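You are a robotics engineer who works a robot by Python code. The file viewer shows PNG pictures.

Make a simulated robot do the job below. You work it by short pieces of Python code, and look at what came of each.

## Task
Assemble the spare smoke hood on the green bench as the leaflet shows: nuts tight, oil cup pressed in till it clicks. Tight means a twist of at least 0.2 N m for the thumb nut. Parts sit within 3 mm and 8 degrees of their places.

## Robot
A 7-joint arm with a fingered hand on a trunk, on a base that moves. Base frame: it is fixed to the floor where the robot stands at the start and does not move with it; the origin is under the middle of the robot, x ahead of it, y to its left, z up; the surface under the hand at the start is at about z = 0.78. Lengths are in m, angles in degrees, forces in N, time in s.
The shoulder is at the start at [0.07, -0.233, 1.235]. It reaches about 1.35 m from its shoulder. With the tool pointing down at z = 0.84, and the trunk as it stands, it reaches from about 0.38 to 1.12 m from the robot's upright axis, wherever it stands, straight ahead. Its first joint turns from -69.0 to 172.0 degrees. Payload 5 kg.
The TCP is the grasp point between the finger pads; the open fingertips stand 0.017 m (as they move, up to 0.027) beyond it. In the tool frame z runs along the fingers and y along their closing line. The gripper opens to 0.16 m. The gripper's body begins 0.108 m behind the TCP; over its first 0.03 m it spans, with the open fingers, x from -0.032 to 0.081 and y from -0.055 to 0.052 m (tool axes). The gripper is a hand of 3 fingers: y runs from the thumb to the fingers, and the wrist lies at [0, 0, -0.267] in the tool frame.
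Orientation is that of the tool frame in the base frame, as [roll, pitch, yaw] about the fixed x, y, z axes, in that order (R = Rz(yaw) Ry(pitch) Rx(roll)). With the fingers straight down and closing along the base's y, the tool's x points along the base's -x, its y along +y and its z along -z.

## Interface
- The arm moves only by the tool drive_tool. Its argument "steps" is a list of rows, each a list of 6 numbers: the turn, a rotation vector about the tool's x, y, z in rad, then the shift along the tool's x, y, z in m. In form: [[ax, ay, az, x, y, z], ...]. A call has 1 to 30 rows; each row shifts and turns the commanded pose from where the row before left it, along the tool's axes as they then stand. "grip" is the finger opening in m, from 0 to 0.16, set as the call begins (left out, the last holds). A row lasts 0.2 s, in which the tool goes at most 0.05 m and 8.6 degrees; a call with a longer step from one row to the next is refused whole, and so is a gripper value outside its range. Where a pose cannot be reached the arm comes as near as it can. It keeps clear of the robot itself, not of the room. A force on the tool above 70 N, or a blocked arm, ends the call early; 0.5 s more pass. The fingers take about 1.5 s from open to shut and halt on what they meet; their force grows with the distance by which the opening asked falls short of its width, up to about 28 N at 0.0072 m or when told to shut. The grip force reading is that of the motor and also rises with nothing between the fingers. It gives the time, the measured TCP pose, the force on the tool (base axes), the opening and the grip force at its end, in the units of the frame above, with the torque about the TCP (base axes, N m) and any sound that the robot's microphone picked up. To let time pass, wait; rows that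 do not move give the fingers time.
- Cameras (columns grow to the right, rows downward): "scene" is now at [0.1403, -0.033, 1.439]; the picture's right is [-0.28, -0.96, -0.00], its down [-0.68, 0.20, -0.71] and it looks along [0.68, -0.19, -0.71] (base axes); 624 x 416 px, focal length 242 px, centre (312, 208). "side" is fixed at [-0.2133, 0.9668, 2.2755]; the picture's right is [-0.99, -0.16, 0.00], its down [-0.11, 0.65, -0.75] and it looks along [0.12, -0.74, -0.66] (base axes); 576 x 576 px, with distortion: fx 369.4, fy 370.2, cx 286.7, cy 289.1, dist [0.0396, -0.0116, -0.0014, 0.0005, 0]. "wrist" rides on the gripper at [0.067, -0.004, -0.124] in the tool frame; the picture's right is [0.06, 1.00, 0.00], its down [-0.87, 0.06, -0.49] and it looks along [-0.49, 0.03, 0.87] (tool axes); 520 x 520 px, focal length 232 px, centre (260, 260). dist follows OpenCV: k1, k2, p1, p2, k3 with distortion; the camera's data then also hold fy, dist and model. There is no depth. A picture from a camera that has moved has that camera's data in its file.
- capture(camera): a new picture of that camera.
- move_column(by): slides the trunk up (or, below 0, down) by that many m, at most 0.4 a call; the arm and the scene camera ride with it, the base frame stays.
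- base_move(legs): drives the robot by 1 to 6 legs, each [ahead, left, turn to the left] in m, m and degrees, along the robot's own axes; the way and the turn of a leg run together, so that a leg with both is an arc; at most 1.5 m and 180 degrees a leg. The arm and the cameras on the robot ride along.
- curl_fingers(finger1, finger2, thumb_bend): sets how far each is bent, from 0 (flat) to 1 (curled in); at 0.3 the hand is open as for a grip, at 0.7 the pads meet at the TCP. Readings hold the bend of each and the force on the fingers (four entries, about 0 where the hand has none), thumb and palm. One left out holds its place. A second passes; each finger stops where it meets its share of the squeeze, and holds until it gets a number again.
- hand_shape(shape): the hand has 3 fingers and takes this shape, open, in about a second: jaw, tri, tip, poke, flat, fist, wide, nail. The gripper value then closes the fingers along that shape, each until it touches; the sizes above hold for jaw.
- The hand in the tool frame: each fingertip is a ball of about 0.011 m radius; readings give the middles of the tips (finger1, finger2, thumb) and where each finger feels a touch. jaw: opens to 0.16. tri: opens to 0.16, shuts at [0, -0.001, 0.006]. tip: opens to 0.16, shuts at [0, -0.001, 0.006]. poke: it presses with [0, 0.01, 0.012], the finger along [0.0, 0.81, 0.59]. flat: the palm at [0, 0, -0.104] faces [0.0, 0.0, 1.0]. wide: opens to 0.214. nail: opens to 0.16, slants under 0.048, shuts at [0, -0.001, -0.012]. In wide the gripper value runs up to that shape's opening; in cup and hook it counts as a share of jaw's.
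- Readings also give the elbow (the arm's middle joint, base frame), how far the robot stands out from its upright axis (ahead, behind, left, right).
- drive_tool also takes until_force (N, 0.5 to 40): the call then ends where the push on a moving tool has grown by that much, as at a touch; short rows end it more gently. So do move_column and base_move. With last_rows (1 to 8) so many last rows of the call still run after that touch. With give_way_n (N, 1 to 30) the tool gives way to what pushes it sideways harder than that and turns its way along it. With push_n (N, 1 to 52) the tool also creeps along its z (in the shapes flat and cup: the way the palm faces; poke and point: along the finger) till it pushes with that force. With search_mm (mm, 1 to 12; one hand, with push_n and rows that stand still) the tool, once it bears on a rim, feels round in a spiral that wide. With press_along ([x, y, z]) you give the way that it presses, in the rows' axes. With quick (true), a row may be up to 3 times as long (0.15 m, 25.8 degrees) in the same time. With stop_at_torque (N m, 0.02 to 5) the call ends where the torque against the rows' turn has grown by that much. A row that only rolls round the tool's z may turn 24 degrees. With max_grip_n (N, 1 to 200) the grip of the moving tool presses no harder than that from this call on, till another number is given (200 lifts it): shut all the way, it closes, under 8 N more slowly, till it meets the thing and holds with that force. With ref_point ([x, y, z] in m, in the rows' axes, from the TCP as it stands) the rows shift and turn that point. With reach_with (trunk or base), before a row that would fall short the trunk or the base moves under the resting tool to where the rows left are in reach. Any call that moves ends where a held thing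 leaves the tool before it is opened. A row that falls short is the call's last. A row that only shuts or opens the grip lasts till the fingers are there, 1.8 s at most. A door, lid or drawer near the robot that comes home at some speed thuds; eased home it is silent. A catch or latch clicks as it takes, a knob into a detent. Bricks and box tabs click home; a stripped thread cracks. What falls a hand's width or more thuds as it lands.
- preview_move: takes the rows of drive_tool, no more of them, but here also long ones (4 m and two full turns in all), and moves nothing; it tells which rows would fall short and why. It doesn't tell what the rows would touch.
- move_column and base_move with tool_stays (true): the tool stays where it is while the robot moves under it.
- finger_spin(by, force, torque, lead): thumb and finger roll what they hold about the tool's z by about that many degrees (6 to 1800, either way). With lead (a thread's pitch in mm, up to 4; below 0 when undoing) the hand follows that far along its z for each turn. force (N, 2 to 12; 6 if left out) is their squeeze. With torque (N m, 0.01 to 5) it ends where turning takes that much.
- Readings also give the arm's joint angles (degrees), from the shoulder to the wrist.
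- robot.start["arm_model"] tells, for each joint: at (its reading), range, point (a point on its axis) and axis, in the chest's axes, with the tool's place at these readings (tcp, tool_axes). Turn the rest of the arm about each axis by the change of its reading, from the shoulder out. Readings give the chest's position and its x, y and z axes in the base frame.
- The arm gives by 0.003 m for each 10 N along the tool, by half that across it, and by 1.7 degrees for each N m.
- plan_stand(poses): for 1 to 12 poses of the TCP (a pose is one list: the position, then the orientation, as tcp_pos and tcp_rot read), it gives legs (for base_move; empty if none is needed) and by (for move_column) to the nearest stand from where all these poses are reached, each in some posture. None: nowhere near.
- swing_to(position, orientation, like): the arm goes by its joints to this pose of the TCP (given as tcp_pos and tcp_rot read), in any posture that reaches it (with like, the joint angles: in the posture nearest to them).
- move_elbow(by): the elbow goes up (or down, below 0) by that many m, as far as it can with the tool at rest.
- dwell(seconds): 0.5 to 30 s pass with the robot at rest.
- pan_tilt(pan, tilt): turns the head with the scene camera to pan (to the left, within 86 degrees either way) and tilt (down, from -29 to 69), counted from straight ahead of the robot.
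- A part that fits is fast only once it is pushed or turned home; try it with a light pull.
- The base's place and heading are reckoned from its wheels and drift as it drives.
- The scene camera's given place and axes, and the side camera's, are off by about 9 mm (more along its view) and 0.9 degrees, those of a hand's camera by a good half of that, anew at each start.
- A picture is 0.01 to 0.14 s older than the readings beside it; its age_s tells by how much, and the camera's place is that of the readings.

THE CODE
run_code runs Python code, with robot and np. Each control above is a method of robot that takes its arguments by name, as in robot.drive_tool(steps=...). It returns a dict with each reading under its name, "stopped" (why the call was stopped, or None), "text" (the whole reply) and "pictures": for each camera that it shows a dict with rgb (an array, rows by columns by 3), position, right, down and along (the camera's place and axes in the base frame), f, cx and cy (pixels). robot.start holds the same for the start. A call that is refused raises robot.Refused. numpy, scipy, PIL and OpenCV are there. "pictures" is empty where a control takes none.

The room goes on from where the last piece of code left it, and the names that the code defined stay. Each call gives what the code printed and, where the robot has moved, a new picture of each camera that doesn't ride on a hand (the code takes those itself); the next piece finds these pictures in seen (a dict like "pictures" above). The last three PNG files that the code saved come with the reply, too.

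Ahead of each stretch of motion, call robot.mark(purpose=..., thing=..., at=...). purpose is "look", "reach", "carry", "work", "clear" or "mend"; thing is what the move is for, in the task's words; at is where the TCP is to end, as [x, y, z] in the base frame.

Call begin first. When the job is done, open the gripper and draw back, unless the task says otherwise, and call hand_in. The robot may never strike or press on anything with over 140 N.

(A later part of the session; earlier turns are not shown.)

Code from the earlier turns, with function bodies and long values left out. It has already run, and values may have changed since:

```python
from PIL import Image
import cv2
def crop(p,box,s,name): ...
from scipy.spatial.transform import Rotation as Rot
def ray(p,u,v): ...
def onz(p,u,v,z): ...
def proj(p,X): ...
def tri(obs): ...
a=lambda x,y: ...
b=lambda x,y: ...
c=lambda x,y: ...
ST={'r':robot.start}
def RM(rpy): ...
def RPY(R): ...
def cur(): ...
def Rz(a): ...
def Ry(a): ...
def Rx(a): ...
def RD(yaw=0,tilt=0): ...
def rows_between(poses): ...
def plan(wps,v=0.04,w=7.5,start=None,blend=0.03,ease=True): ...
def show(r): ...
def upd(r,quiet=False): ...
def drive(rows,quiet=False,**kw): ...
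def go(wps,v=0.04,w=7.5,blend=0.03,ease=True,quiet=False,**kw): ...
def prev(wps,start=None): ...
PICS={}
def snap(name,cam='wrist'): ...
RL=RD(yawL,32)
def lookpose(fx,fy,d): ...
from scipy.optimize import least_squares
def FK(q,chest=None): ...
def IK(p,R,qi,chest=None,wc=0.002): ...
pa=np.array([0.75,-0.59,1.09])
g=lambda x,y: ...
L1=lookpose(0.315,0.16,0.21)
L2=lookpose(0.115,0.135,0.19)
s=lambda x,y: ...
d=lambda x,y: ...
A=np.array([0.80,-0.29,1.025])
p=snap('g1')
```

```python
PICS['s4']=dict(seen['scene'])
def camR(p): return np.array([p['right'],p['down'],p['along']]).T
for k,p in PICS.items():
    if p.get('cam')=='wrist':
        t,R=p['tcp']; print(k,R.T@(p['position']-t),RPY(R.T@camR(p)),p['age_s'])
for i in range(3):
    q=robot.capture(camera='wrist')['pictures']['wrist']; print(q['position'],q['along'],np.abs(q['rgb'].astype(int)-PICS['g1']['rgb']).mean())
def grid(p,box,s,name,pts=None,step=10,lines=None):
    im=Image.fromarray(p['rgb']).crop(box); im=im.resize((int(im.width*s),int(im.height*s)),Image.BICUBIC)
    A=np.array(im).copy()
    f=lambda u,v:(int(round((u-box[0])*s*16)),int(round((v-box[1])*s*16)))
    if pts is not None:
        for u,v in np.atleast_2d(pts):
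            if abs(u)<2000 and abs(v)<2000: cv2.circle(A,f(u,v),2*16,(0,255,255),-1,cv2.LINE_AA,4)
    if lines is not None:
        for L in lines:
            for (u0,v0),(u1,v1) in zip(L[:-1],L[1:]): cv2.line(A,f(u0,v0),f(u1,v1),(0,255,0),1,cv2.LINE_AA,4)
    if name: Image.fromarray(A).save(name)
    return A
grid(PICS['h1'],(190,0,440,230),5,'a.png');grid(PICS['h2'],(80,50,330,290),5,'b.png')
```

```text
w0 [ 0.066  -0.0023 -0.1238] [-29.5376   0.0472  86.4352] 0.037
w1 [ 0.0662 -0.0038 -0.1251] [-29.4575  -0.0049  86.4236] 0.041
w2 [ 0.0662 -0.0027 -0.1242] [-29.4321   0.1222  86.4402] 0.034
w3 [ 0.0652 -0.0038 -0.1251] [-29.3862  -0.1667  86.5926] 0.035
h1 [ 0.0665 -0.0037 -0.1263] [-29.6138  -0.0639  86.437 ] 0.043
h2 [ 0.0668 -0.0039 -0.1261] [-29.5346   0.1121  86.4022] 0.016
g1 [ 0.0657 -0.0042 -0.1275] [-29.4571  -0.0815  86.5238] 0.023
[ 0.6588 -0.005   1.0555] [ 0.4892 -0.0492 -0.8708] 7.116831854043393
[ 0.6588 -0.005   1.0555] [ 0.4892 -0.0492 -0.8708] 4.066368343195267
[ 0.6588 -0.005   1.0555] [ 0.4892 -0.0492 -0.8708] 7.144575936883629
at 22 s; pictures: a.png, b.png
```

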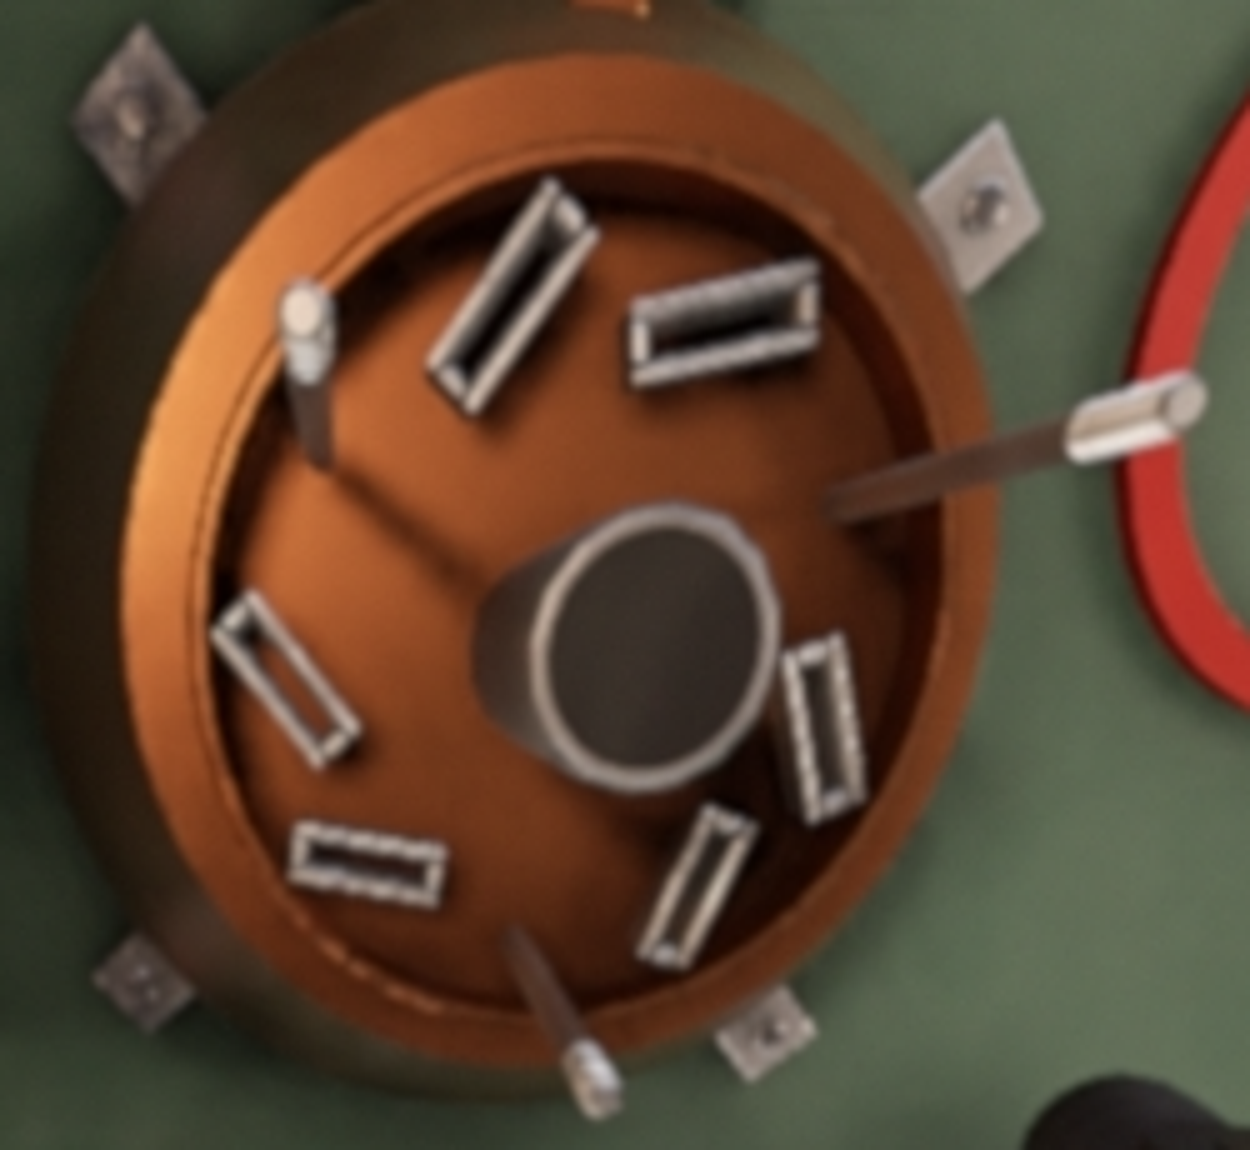

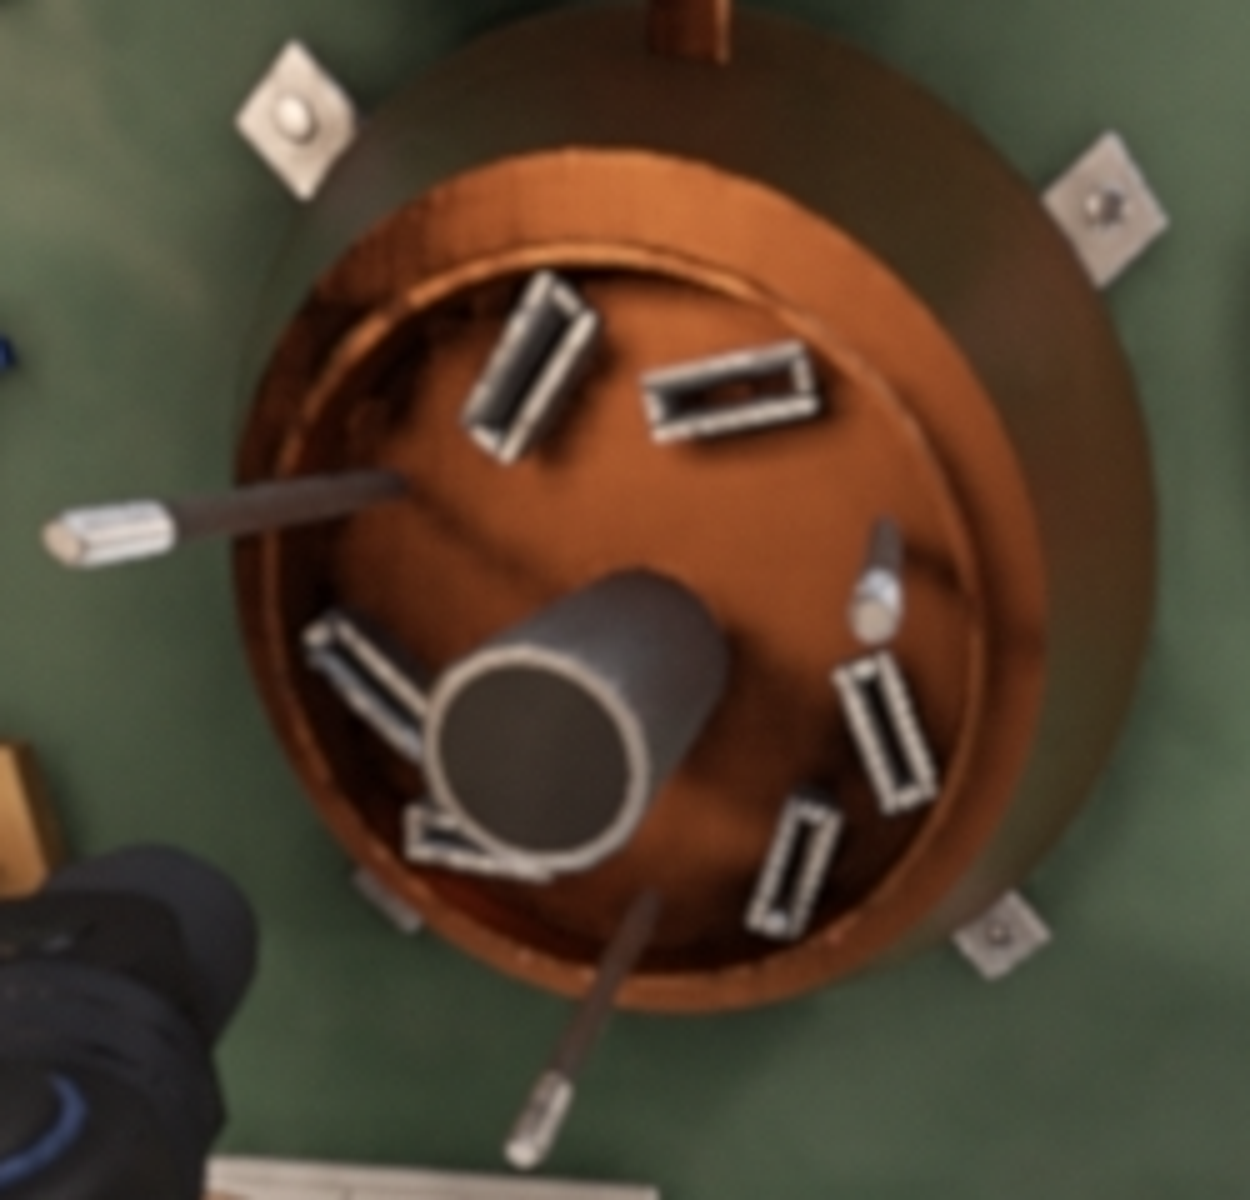

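```python
names=['w1','w2','w3','h1','h2','g1']
tg=[(pa,RL),(L1,RL),(L2,RL),(A,RD(-9)),(np.array([0.765,-0.19,1.015]),RD(-9)),(np.array([0.725,-0.01,0.93]),RD(-9))]
allw=[p for p in PICS.values() if p.get('cam')=='wrist']
Mt=np.mean([p['tcp'][1].T@(p['position']-p['tcp'][0]) for p in allw],0)
MR=Rot.from_matrix([p['tcp'][1].T@camR(p) for p in allw]).mean().as_matrix()
def tcp_from_cam(p):
    R=Rot.from_matrix(camR(p)).as_matrix()@MR.T; return p['position']-R@Mt,R
cp,cR=tg[0]
for i,n in enumerate(names):
    if i>0:
        mp,mR=PICS[names[i-1]]['tcp']
        cp=cp+cR@mR.T@(tg[i][0]-mp); cR=cR@mR.T@tg[i][1]
    tp,tR=tcp_from_cam(PICS[n]); mp,mR=PICS[n]['tcp']
    print(n,'cam-cmd',(tp-cp)*1000,np.degrees(Rot.from_matrix(tR@cR.T).as_rotvec()),'meas-cmd',(mp-cp)*1000,np.degrees(Rot.from_matrix(mR@cR.T).as_rotvec()))
grid(PICS['g1'],(110,110,190,320),5,'a.png');grid(PICS['h1'],(0,0,280,280),4,'b.png');grid(PICS['h2'],(0,70,230,380),4,'c.png')
```

```text
w1 cam-cmd [ 0.4976 -0.5303  0.0957] [ 0.2329 -0.0053 -0.2396] meas-cmd [ 0.5 -0.3  0.5] [ 0.2514 -0.0393 -0.2738]
w2 cam-cmd [ 1.8989  1.7938 -1.2045] [ 0.0709 -0.1495  0.0208] meas-cmd [1.2314 0.8049 0.0682] [-0.029  -0.1998 -0.0656]
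w3 cam-cmd [ 0.9778  1.0445 -0.8701] [-0.1292  0.2114  0.0521] meas-cmd [ 0.3082  1.933  -0.8705] [-0.0684  0.1093  0.249 ]
h1 cam-cmd [ 1.5499 -0.0234  0.358 ] [ 0.0743  0.0569 -0.1233] meas-cmd [ 1.7509  0.2832 -0.6437] [ 0.1455  0.1758 -0.151 ]
h2 cam-cmd [0.4415 1.6987 1.1467] [0.1433 0.0358 0.012 ] meas-cmd [1.0858 1.7063 0.4261] [ 0.0311  0.0926 -0.0511]
g1 cam-cmd [ 0.6232 -0.432   0.6045] [-0.1408  0.1464 -0.0102] meas-cmd [ 0.4065  0.5878 -1.4136] [-0.0677  0.1081  0.0488]
at 22 s; pictures: a.png, b.png, c.png
```

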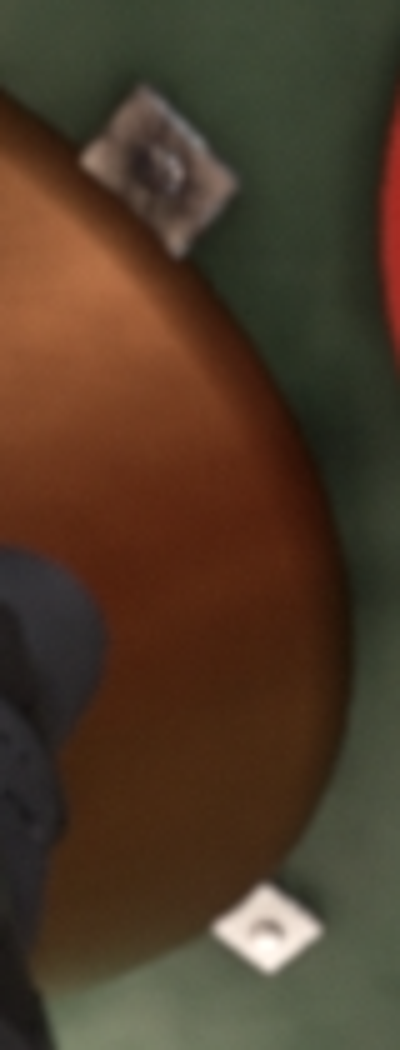

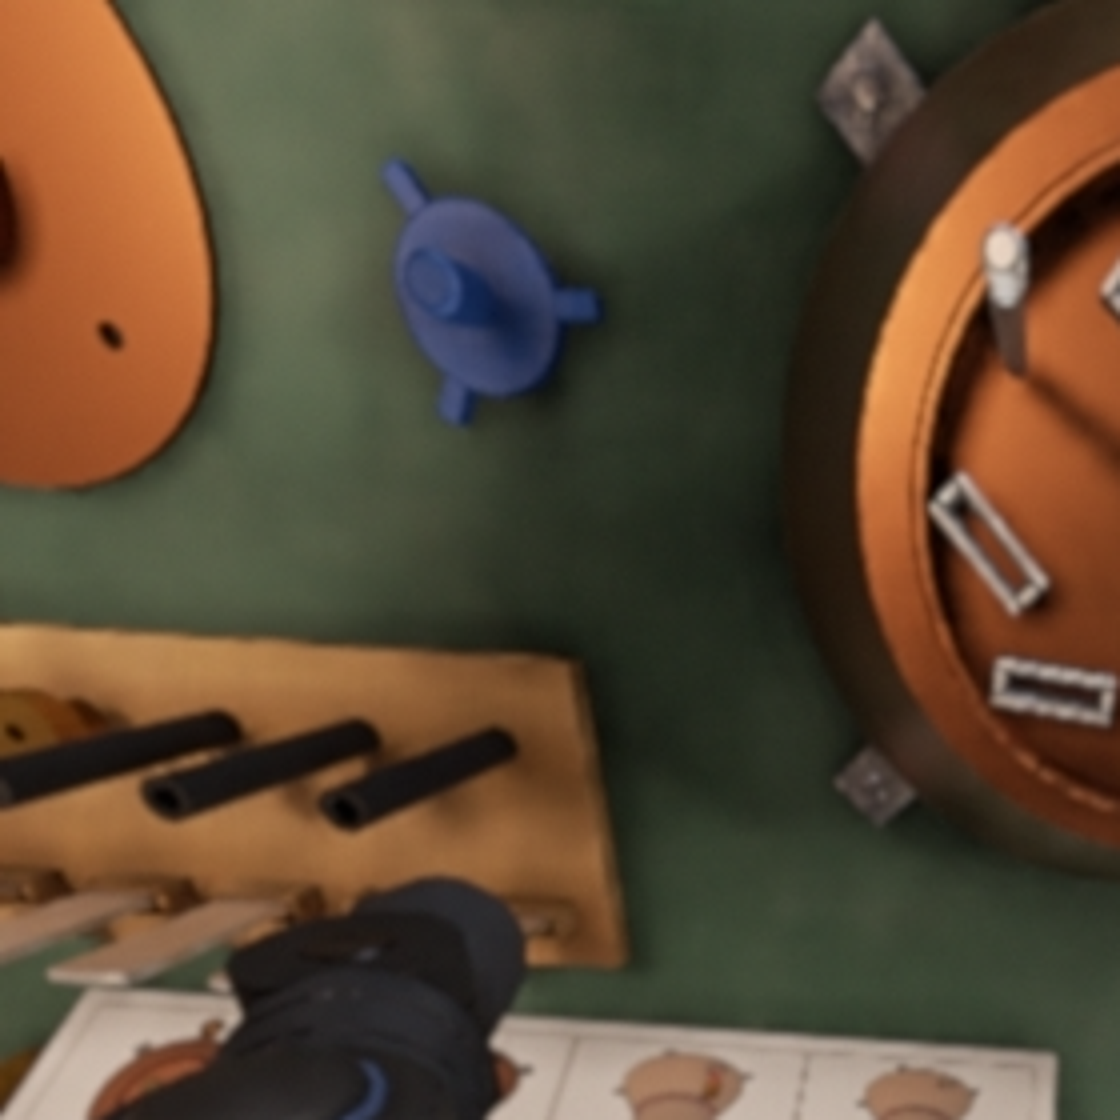

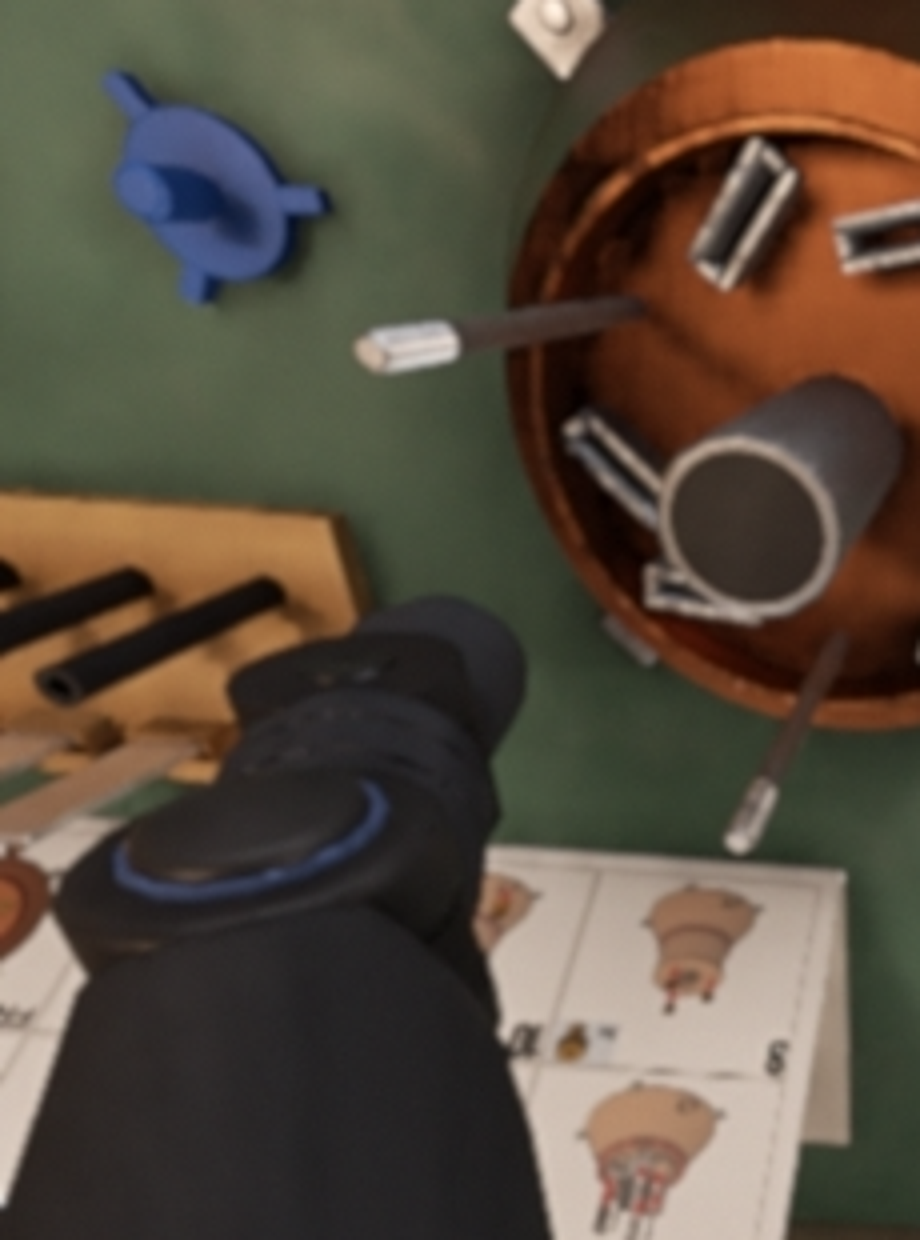

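```python
# command tracking
CMD={}
cp,cR=tg[0]; PICS['w1']['cmd']=(cp,cR)
for i in range(1,6):
    mp,mR=PICS[names[i-1]]['tcp']
    cp=cp+cR@mR.T@(tg[i][0]-mp); cR=cR@mR.T@tg[i][1]; PICS[names[i]]['cmd']=(cp+[0.001,0.0008,0],cR)
CMD['p']=cp+[0.001,0.0008,0];CMD['R']=cR
def meas(): return np.array(ST['r']['tcp_pos']),RM(ST['r']['tcp_rot'])
def cur(): return CMD['p'].copy(),CMD['R'].copy()
def resync(): CMD['p'],CMD['R']=meas()
def drive(rows,quiet=False,**kw):
    r=upd(robot.drive_tool(steps=rows,**kw),quiet)
    if r['stopped'] or any(k in kw for k in('push_n','give_way_n','search_mm','ref_point')): resync()
    else:
        p,R=cur()
        for x in rows: p=p+R@np.array(x[3:]);R=R@Rot.from_rotvec(x[:3]).as_matrix()
        mp,mR=meas(); e=mp-p; er=Rot.from_matrix(mR@R.T).as_rotvec()
        if not quiet: print('   meas-cmd mm',(e*1000).round(1),np.degrees(er).round(2))
        CMD['p'],CMD['R']=p,R
    return r
def snap(name,cam='wrist',n=4):
    ps=[robot.capture(camera=cam)['pictures'][cam] for i in range(n)]
    p=dict(ps[0]); p['rgb']=np.mean([q['rgb'] for q in ps],0).round().astype(np.uint8)
    p['tcp']=meas(); p['cmd']=cur(); p['tips']=np.array(ST['r']['fingertips']); p['cam']=cam; p['name']=name; PICS[name]=p; return p
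def tool0(p):
    a=tcp_from_cam(p);b_=p['tcp']
    return (a[0]+b_[0])/2,Rot.from_matrix([a[1],b_[1]]).mean().as_matrix()
OBS={}
def ob(view,box,s,**pts):
    for k,(x,y) in pts.items(): OBS.setdefault(k,{})[view]=(box[0]+x/s,box[1]+y/s)
def obr(view,box,s,**pts):
    for k,(x,y) in pts.items(): OBS.setdefault(k,{})[view]=(520-(box[0]+x/s),520-(box[1]+y/s))
ob('h1',(190,0),5,tA1=(141,24),tA2=(72,120),tB1=(998,118),tB2=(1046,218),tC1=(93,977),tC2=(150,1034),tD1=(818,1029),tD2=(752,1083),st1=(304,313),st2=(1182,401),st3=(601,1102),post=(655,648),
 s1a=(551,177),s1b=(601,231),s1c=(473,417),s1d=(427,367),s2a=(631,301),s2b=(817,257),s2c=(819,347),s2d=(632,390),s3a=(781,651),s3b=(841,631),s3c=(867,806),s3d=(812,826),s4a=(708,802),s4b=(759,821),s4c=(685,969),s4d=(638,960))
ob('h2',(80,50),5,tA1=(294,39),tA2=(236,122),tB1=(1112,130),tB2=(1169,220),tD1=(1051,935),tD2=(992,981),st1=(63,543),st2=(873,620),st3=(523,1152),post=(535,758),
 s1a=(545,268),s1b=(602,319),s1c=(508,466),s1d=(462,421),s2a=(640,378),s2b=(802,339),s2c=(820,412),s2d=(654,443),s3a=(833,670),s3b=(885,651),s3c=(937,795),s3d=(890,814),s4a=(797,794),s4b=(842,811),s4c=(790,940),s4d=(747,928))
ob('g1',(110,110),5,tB1=(144,83),tB2=(241,183),tD1=(325,929),tD2=(269,976))
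ob('h1',(0,0),4,BL=(1056,1054),BR=(88,990),tube1=(343,808),tube2=(165,798),blue=(430,281),rackNL=(574,661))
ob('h2',(0,70),4,BL=(846,871),tube1=(59,685),blue=(143,192),rackNL=(333,516))
obr('w1',(0,0),2,BL=(176,718),BR=(637,758),tube1=(332,817),tube2=(418,822),rackNL=(289,946))
obr('w3',(60,50),3,BL=(231,1003),g15=(315,376),g26=(659,392),g610=(636,703),g59=(291,679),g1011=(1003,735),gb2=(983,1056),gb1=(612,1016))
obr('w2',(60,50),3,BR=(1004,1290),g1011=(251,846),gb2=(223,1160))
ob('h1',(0,0),4,gb1=(808,1050),gb2=(579,1038))
ob('h2',(0,70),4,gb1=(598,872))
CAL={'m':np.zeros(6),'v':{},'X':{}}
def camview(name,m=None,dv=None):
    p=PICS[name]; m=CAL['m'] if m is None else m; dv=CAL['v'].get(name,np.zeros(6)) if dv is None else dv
    if 'T0' not in p: p['T0']=tool0(p)
    t,R=p['T0']; t=t+dv[:3]; R=Rot.from_rotvec(dv[3:]).as_matrix()@R
    Rc=R@Rot.from_rotvec(m[3:]).as_matrix()@MR
    return dict(position=t+R@(Mt+m[:3]),right=Rc[:,0],down=Rc[:,1],along=Rc[:,2],f=p['f'],cx=260.,cy=260.,rgb=p['rgb'],tool=(t,R),name=name)
V=camview
def BA(sig=0.5,verbose=True):
    ks=[k for k,o in OBS.items() if len(o)>=2]; vs=sorted({v for k in ks for v in OBS[k]})
    X0=np.array([tri([(V(v),*uv) for v,uv in OBS[k].items()])[0] for k in ks])
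    idx={v:[i for i,k in enumerate(ks) if v in OBS[k]] for v in vs}; uv={v:np.array([OBS[ks[i]][v] for i in idx[v]]) for v in vs}
    def f(x):
        m=x[:6];dv=x[6:6+6*len(vs)].reshape(-1,6);X=x[6+6*len(vs):].reshape(-1,3)
        out=[m[:3]/0.0035,m[3:]/np.radians(0.4),(dv[:,:3]/0.0005).ravel(),(dv[:,3:]/np.radians(0.07)).ravel()]
        for j,v in enumerate(vs): out.append(((proj(camview(v,m,dv[j]),X[idx[v]]).reshape(-1,2)-uv[v])/sig).ravel())
        return np.concatenate(out)
    x0=np.concatenate([CAL['m'],*[CAL['v'].get(v,np.zeros(6)) for v in vs],X0.ravel()])
    s=least_squares(f,x0,x_scale=1e-3,loss='soft_l1',f_scale=2)
    x=s.x;CAL['m']=x[:6]
    for j,v in enumerate(vs): CAL['v'][v]=x[6+6*j:12+6*j]
    X=x[6+6*len(vs):].reshape(-1,3);CAL['X']=dict(zip(ks,X))
    C=np.linalg.inv(s.jac.T@s.jac);sd=np.sqrt(np.diag(C))
    print('mount mm',x[:3]*1000,'+-',sd[:3]*1000,'deg',np.degrees(x[3:6]),'+-',np.degrees(sd[3:6]))
    for v in vs:
        e=proj(V(v),X[idx[v]]).reshape(-1,2)-uv[v]
        if verbose: print(v,'rms',np.sqrt((e**2).mean()).round(2),(CAL['v'][v][:3]*1000).round(1),np.degrees(CAL['v'][v][3:]).round(2),[(ks[i],ee.round(1)) for i,ee in zip(idx[v],e) if np.abs(ee).max()>1.2])
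BA()
for k,x in CAL['X'].items(): print(k,x)
```

```text
mount mm [-1.8528 -0.052  -0.3948] +- [2.4317 3.4962 1.8303] deg [-0.0903  0.4432 -0.1685] +- [0.1403 0.1947 0.1162]
g1 rms 0.11 [ 0.2 -0.   0.1] [-0.01 -0.02  0.02] []
h1 rms 0.22 [ 0.3 -0.4 -0.6] [-0.03 -0.04 -0.01] []
h2 rms 0.2 [-0.7  0.1  0.3] [-0.    0.06 -0.02] []
w1 rms 0.37 [-0.1  0.3 -0.1] [ 0.05  0.01 -0.  ] []
w2 rms 0.19 [-0.1 -0.5  0.2] [-0.04  0.01  0.02] []
w3 rms 0.13 [ 0.2  0.5 -0.1] [ 0.01 -0.01  0.02] []
tA1 [ 0.6112 -0.3176  0.786 ]
tA2 [ 0.6255 -0.336   0.7879]
tB1 [ 0.6459 -0.1252  0.7877]
tB2 [ 0.6651 -0.1112  0.7884]
tD1 [ 0.8564 -0.1459  0.7876]
tD2 [ 0.8712 -0.1662  0.7888]
st1 [ 0.7047 -0.2861  0.9864]
st2 [ 0.7225 -0.1876  0.9863]
st3 [ 0.7999 -0.2528  0.9847]
post [ 0.7413 -0.2418  0.965 ]
s1a [ 0.672  -0.2436  0.8906]
s1b [ 0.6802 -0.2351  0.8912]
s1c [ 0.7029 -0.2582  0.8909]
s1d [ 0.6946 -0.2658  0.8884]
s2a [ 0.69   -0.23    0.8916]
s2b [ 0.6871 -0.1989  0.8921]
s2c [ 0.6991 -0.197   0.891 ]
s2d [ 0.7016 -0.2295  0.8897]
s3a [ 0.7459 -0.2002  0.8921]
s3b [ 0.7434 -0.1889  0.8918]
s3c [ 0.7755 -0.1803  0.8913]
s3d [ 0.7785 -0.1911  0.8912]
s4a [ 0.7726 -0.2117  0.8876]
s4b [ 0.7768 -0.2018  0.8905]
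s4c [ 0.805  -0.2171  0.8944]
s4d [ 0.8024 -0.2269  0.8919]
BL [ 0.9482 -0.2965  0.7848]
BR [ 0.8725 -0.7116  0.7858]
tube1 [ 0.7893 -0.4908  0.8829]
tube2 [ 0.7816 -0.5398  0.8838]
blue [ 0.6609 -0.4506  0.813 ]
rackNL [ 0.7652 -0.4558  0.7905]
g1011 [ 0.9567 -0.5127  0.868 ]
gb2 [ 0.9137 -0.5049  0.7932]
gb1 [ 0.9303 -0.4056  0.7953]
at 22 s; pictures: none, as the robot has not moved
```

```python
from scipy.ndimage import map_coordinates,gaussian_filter
def circ(c,r,a0=0,a1=360,n=73,R=None):
    a=np.radians(np.linspace(a0,a1,n)); q=np.stack([r*np.cos(a),r*np.sin(a),0*a],1)
    return np.array(c)+(q if R is None else q@R.T)
def samp(img,uv): return map_coordinates(img,[uv[...,1]-0.5,uv[...,0]-0.5],order=3,mode='nearest')
def edge_pts(view,img,pts3,out3,sign,w=3,thr=0):
    u=proj(view,pts3);n=proj(view,out3)-u;
    t=np.gradient(u,axis=0);t/=np.linalg.norm(t,axis=1)[:,None];nn_=np.stack([t[:,1],-t[:,0]],1);nn_*=np.sign((nn_*n).sum(1))[:,None]
    s=np.arange(-w,w+.01,0.1);prof=samp(img,u[:,None]+s[None,:,None]*nn_[:,None]);g=np.gradient(prof,axis=1)*10
    g=np.abs(g) if sign==0 else g*sign
    j=g.argmax(1);ok=(j>0)&(j<len(s)-1)&(g.max(1)>thr)
    return (u+s[j][:,None]*nn_)[ok]
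def fit2d(Pts):
    c=Pts[:,:2].mean(0)
    s=least_squares(lambda x:np.linalg.norm(Pts[:,:2]-x[:2],axis=1)-x[2],[*c,np.linalg.norm(Pts[:,:2]-c,axis=1).mean()],loss='soft_l1',f_scale=0.0003)
    return s.x,np.median(np.abs(s.fun))
def onzs(view,uv,z): return np.array([onz(view,u,v,z) for u,v in uv])
def red(p): a=p['rgb'].astype(float); return gaussian_filter(a[...,0]-a[...,1],0.6)
def gray(p): return gaussian_filter(p['rgb'].astype(float).mean(2),0.5)
for v in('g1','h2'):
    img=red(V(v)); m=(img>45).astype(np.uint8)
    a=PICS[v]['rgb'].astype(float); m=((a[...,0]>2.2*a[...,1])&(a[...,0]>90)&(a[...,1]<1.35*a[...,2])).astype(np.uint8)
    cs,h=cv2.findContours(m,cv2.RETR_CCOMP,cv2.CHAIN_APPROX_NONE); cs=sorted(cs,key=cv2.contourArea)[-2:]
    for z in (0.785,0.79,0.795):
        out=[]
        for cc,sg in zip(cs,(1,-1)):
            x,e=fit2d(onzs(V(v),cc[:,0]+0.5,z))
            E=edge_pts(V(v),img,circ([*x[:2],z],x[2]),circ([*x[:2],z],x[2]+.001),sg)
            out.append(fit2d(onzs(V(v),E,z)))
        print(v,z,out)
HC=np.mean([CAL['X'][k] for k in('st1','st2','st3')],0);print(HC)
for v,box,nm in(('h1',(190,0,440,230),'a.png'),('h2',(80,50,330,290),'b.png')):
    grid(PICS[v],box,5,nm,lines=[proj(V(v),circ([*HC[:2],z],r)) for z,r in((0.88,0.088),(0.897,0.071))])
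```

```text
g1 0.785 [(array([0.6973, 0.0022, 0.0743]), np.float64(0.0001568135273794652)), (array([0.6982, 0.0018, 0.0894]), np.float64(0.00012303714573548563))]
g1 0.79 [(array([0.6966, 0.002 , 0.073 ]), np.float64(0.00015408919647456887)), (array([0.6975, 0.0017, 0.0877]), np.float64(0.00012077268806580388))]
g1 0.795 [(array([0.696 , 0.0019, 0.0716]), np.float64(0.00015135936892825275)), (array([0.6968, 0.0015, 0.0861]), np.float64(0.00011850804796238734))]
h2 0.785 [(array([0.6977, 0.004 , 0.0742]), np.float64(0.0002748573290809325)), (array([0.6977, 0.0055, 0.0891]), np.float64(0.0002233302162936157))]
h2 0.79 [(array([0.6977, 0.0013, 0.0732]), np.float64(0.00027178512293991874)), (array([0.6977, 0.0028, 0.0879]), np.float64(0.00022044965302560338))]
h2 0.795 [(array([ 0.6977, -0.0013,  0.0722]), np.float64(0.00026869894824147617)), (array([0.6977, 0.0002, 0.0866]), np.float64(0.0002175633265466964))]
[ 0.7424 -0.2422  0.9858]
at 22 s; pictures: a.png, b.png
```

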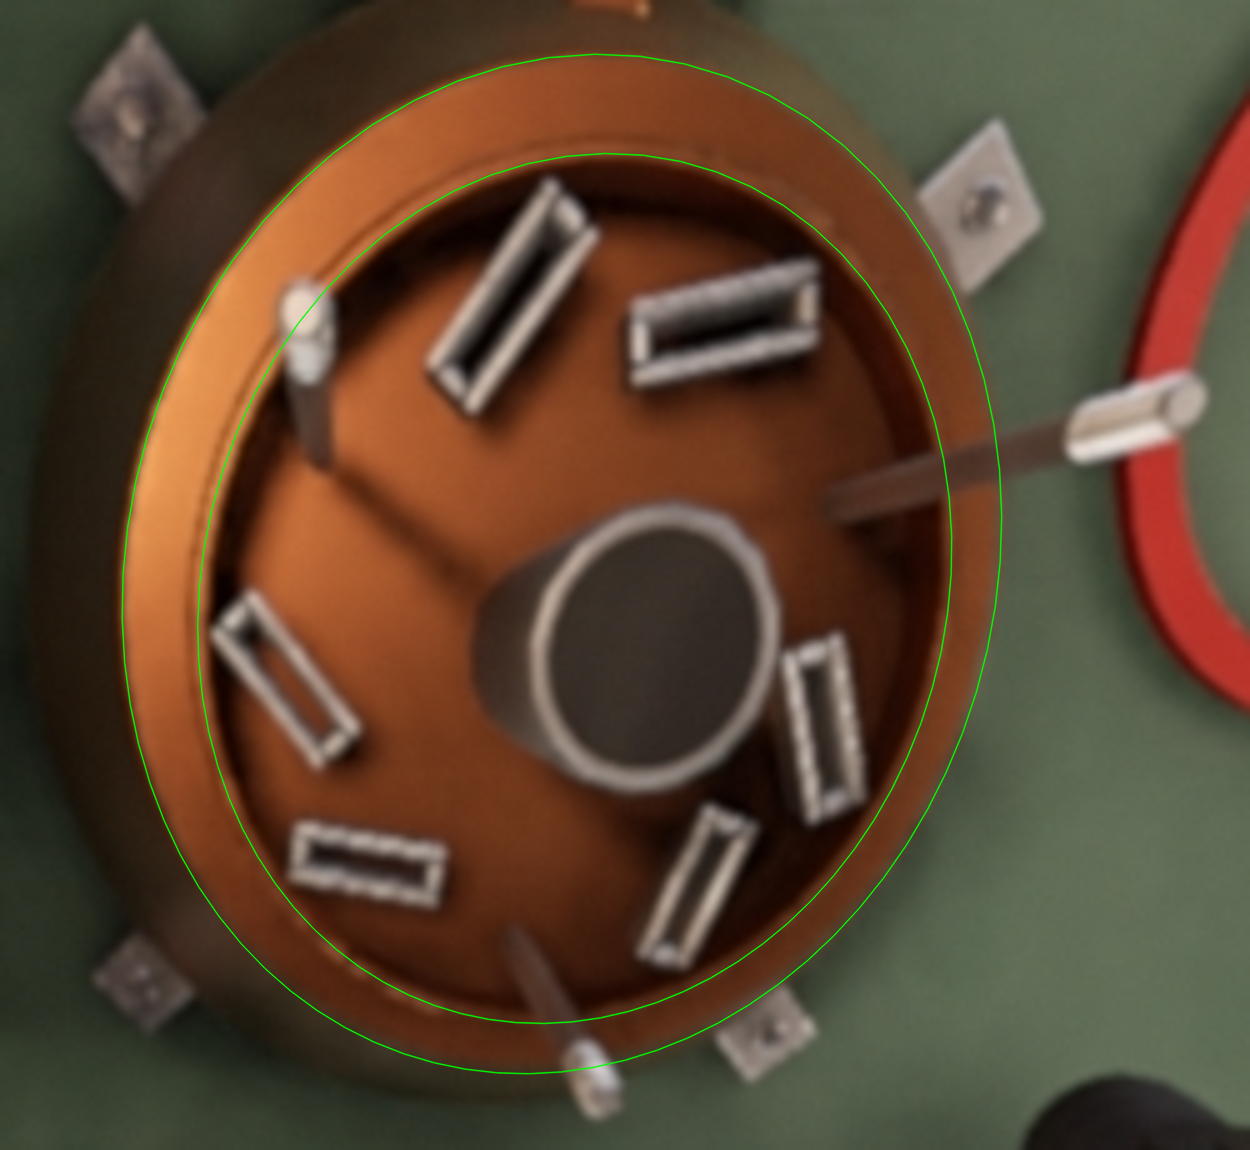

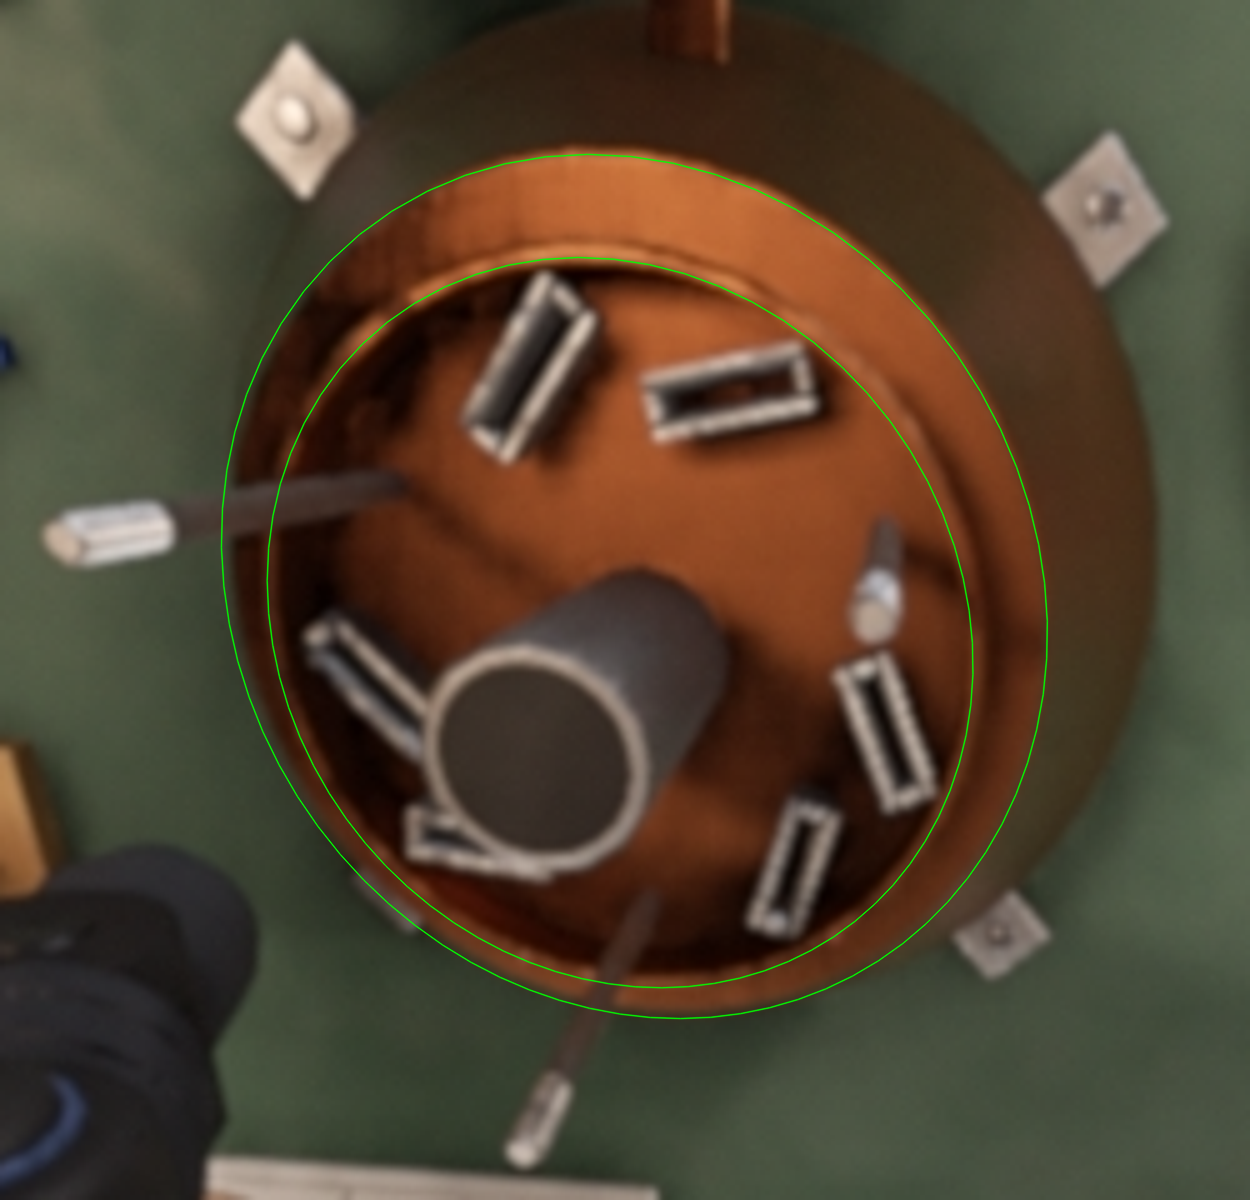

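```python
v=V('g1')
pts=np.array([(780,420),(790,385),(815,335),(850,295),(900,258),(960,236),(786,455)])/2
for z in (0.783,): print(fit2d(onzs(v,pts,z)))
pts=np.array([(1035,267),(990,302),(945,342),(905,390),(875,445)])/2
for z in (0.85,0.86,0.87): print(z,fit2d(onzs(v,pts,z)))
crop(PICS['s3'],(135,215,300,300),7,'a.png')
```

```text
(array([0.7481, 0.2223, 0.0792]), np.float64(9.912950769411233e-05))
0.85 (array([0.7611, 0.2487, 0.0976]), np.float64(0.0001773358459229435))
0.86 (array([0.7562, 0.2363, 0.0928]), np.float64(0.0001736491209168023))
0.87 (array([0.7513, 0.2239, 0.0881]), np.float64(0.00016964956058812541))
at 22 s; pictures: a.png
```

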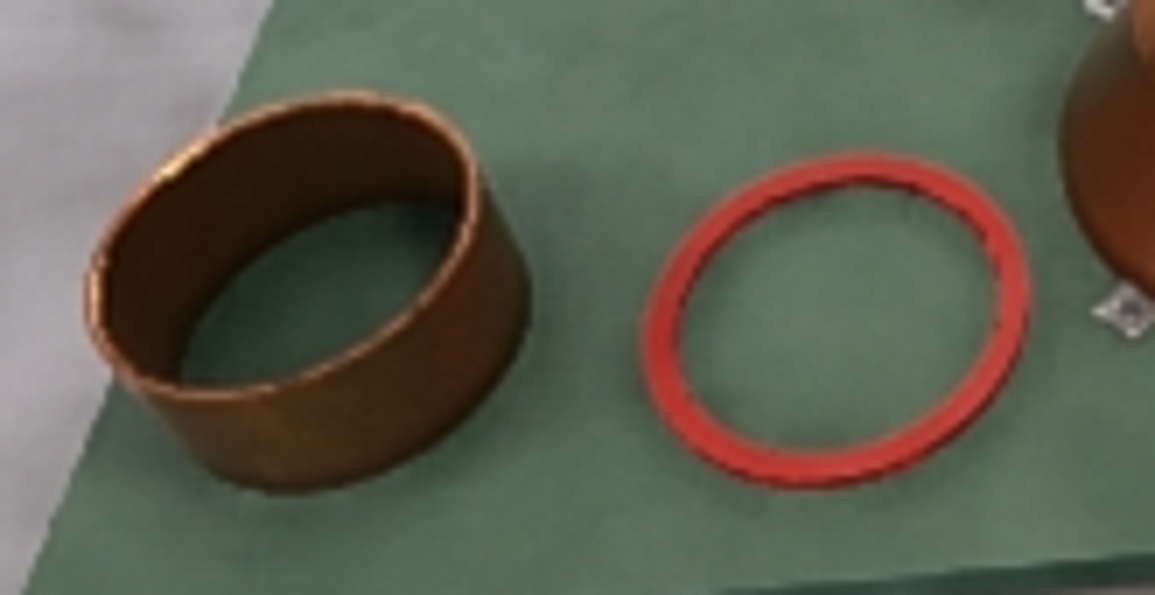

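```python
GC=np.array([0.697,0.0017]);ang=48
u=lambda a:np.array([np.cos(np.radians(a)),np.sin(np.radians(a))])
gp=GC+0.0800*u(ang)
robot.mark(purpose='reach',thing='gasket',at=[*map(float,gp),0.80])
r=go([([*(gp-0.012*u(ang)),0.875],RD(ang-90)),([*gp,0.835],None)],v=0.03,grip=0.034)
print(r['fingertips'],r['bend'])
p=snap('g2');v=V('g2');grid(p,(0,0,520,520),2,'a.png',lines=[proj(v,circ([*GC,0.792],rr)) for rr in(0.0728,0.087)])
```

```text
t 24.4 stop None pos [0.7486, 0.0607, 0.8351] rot [-179.7, -0.1, 137.8] F [-0.2, -0.3, 0.0] T [-0.02, -0.01, 0.0] w 0.0488 ff 0.1 J [104.0, 10.2, -112.9, 106.4, -67.0, 7.7, 137.0]
    joints allow a turn about the tool's z of : [40.0, -320.0]
   meas-cmd mm [-1.9 -0.5  0.1] [-0.16  0.28 -0.2 ]
[[0.0163, 0.0298, 0.0067], [-0.0149, 0.0298, 0.0072], [0.0004, -0.0426, 0.0052]] [0.6, 0.6, 0.55]
at 25 s; pictures: scene, side, a.png
```

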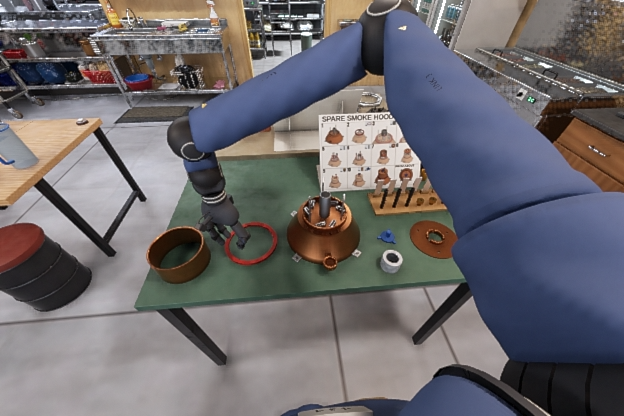

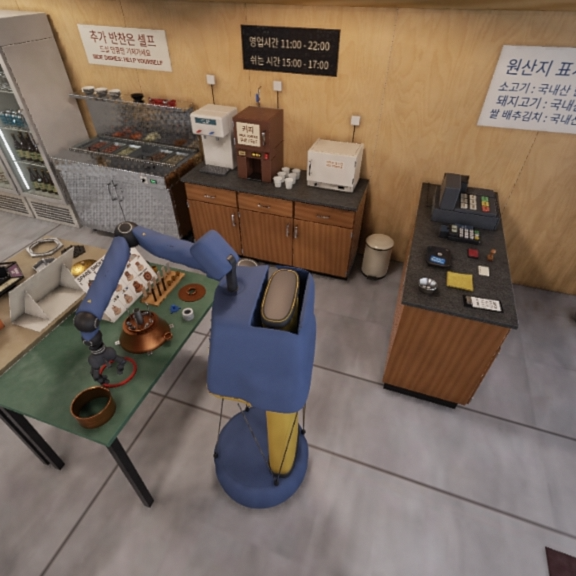

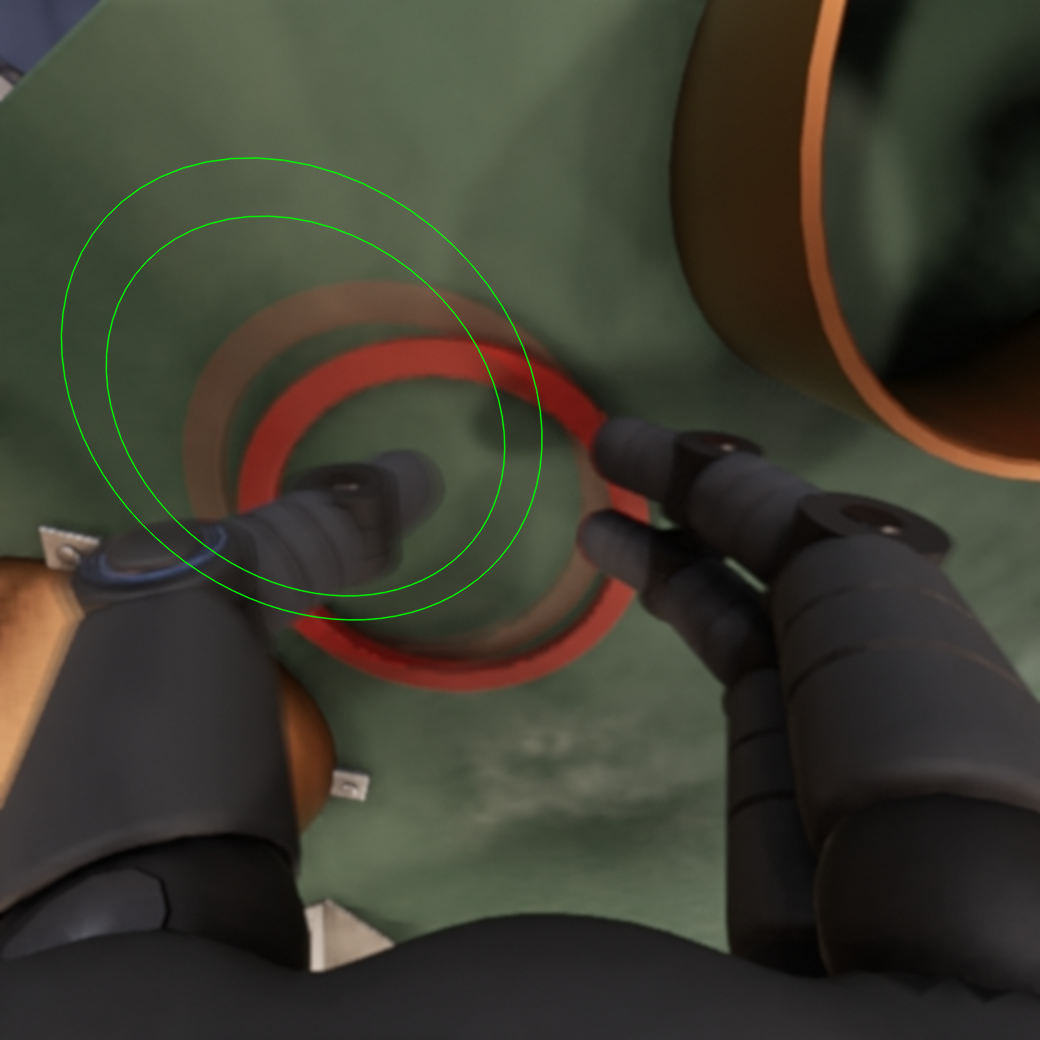

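```python
r=upd(robot.dwell(seconds=0.5));print(r['fingertips'],r['finger forces'])
p=snap('g3');v=V('g3')
def ringfit(vn,z=0.792,c0=None):
    v=V(vn);img=red(v);a=PICS[vn]['rgb'].astype(float); m=((a[...,0]>2.2*a[...,1])&(a[...,0]>70)&(a[...,1]<1.35*a[...,2]))
    ys,xs=np.nonzero(m);Q=onzs(v,np.stack([xs+.5,ys+.5],1)[::5],z);x,e=fit2d(Q);out=[]
    for rr,sg in((0.073,1),(0.087,-1)):
        E=edge_pts(v,img,circ([*x[:2],z],rr),circ([*x[:2],z],rr+.001),sg,w=4,thr=12);out.append(fit2d(onzs(v,E,z)))
    return x,out
x,out=ringfit('g3');print(x,out)
grid(p,(0,0,520,520),2,'a.png',lines=[proj(v,circ([*x[:2],0.792],rr)) for rr in(0.0728,0.087)])
```

```text
t 25.1 stop None pos [0.7487, 0.0609, 0.8354] rot [-179.8, 0.0, 137.8] F [0.2, -0.3, -0.1] T [0.0, 0.02, -0.01] w 0.0339 ff 0.1 J [104.1, 10.2, -112.9, 106.4, -66.9, 7.6, 137.0]
    mean force : [-0.13, 0.05, 0.44]
[[0.0151, 0.0224, 0.005], [-0.0144, 0.0221, 0.005], [0.0001, -0.0258, 0.0029]] [0.0, 0.0, 0.0, 0.0, 0.0, 0.0]
[0.7642 0.0095 0.0794] [(array([0.7631, 0.0108, 0.071 ]), np.float64(0.0003567958335963864)), (array([0.7652, 0.0084, 0.0868]), np.float64(0.00013563051584040975))]
at 25 s; pictures: scene, side, a.png
```

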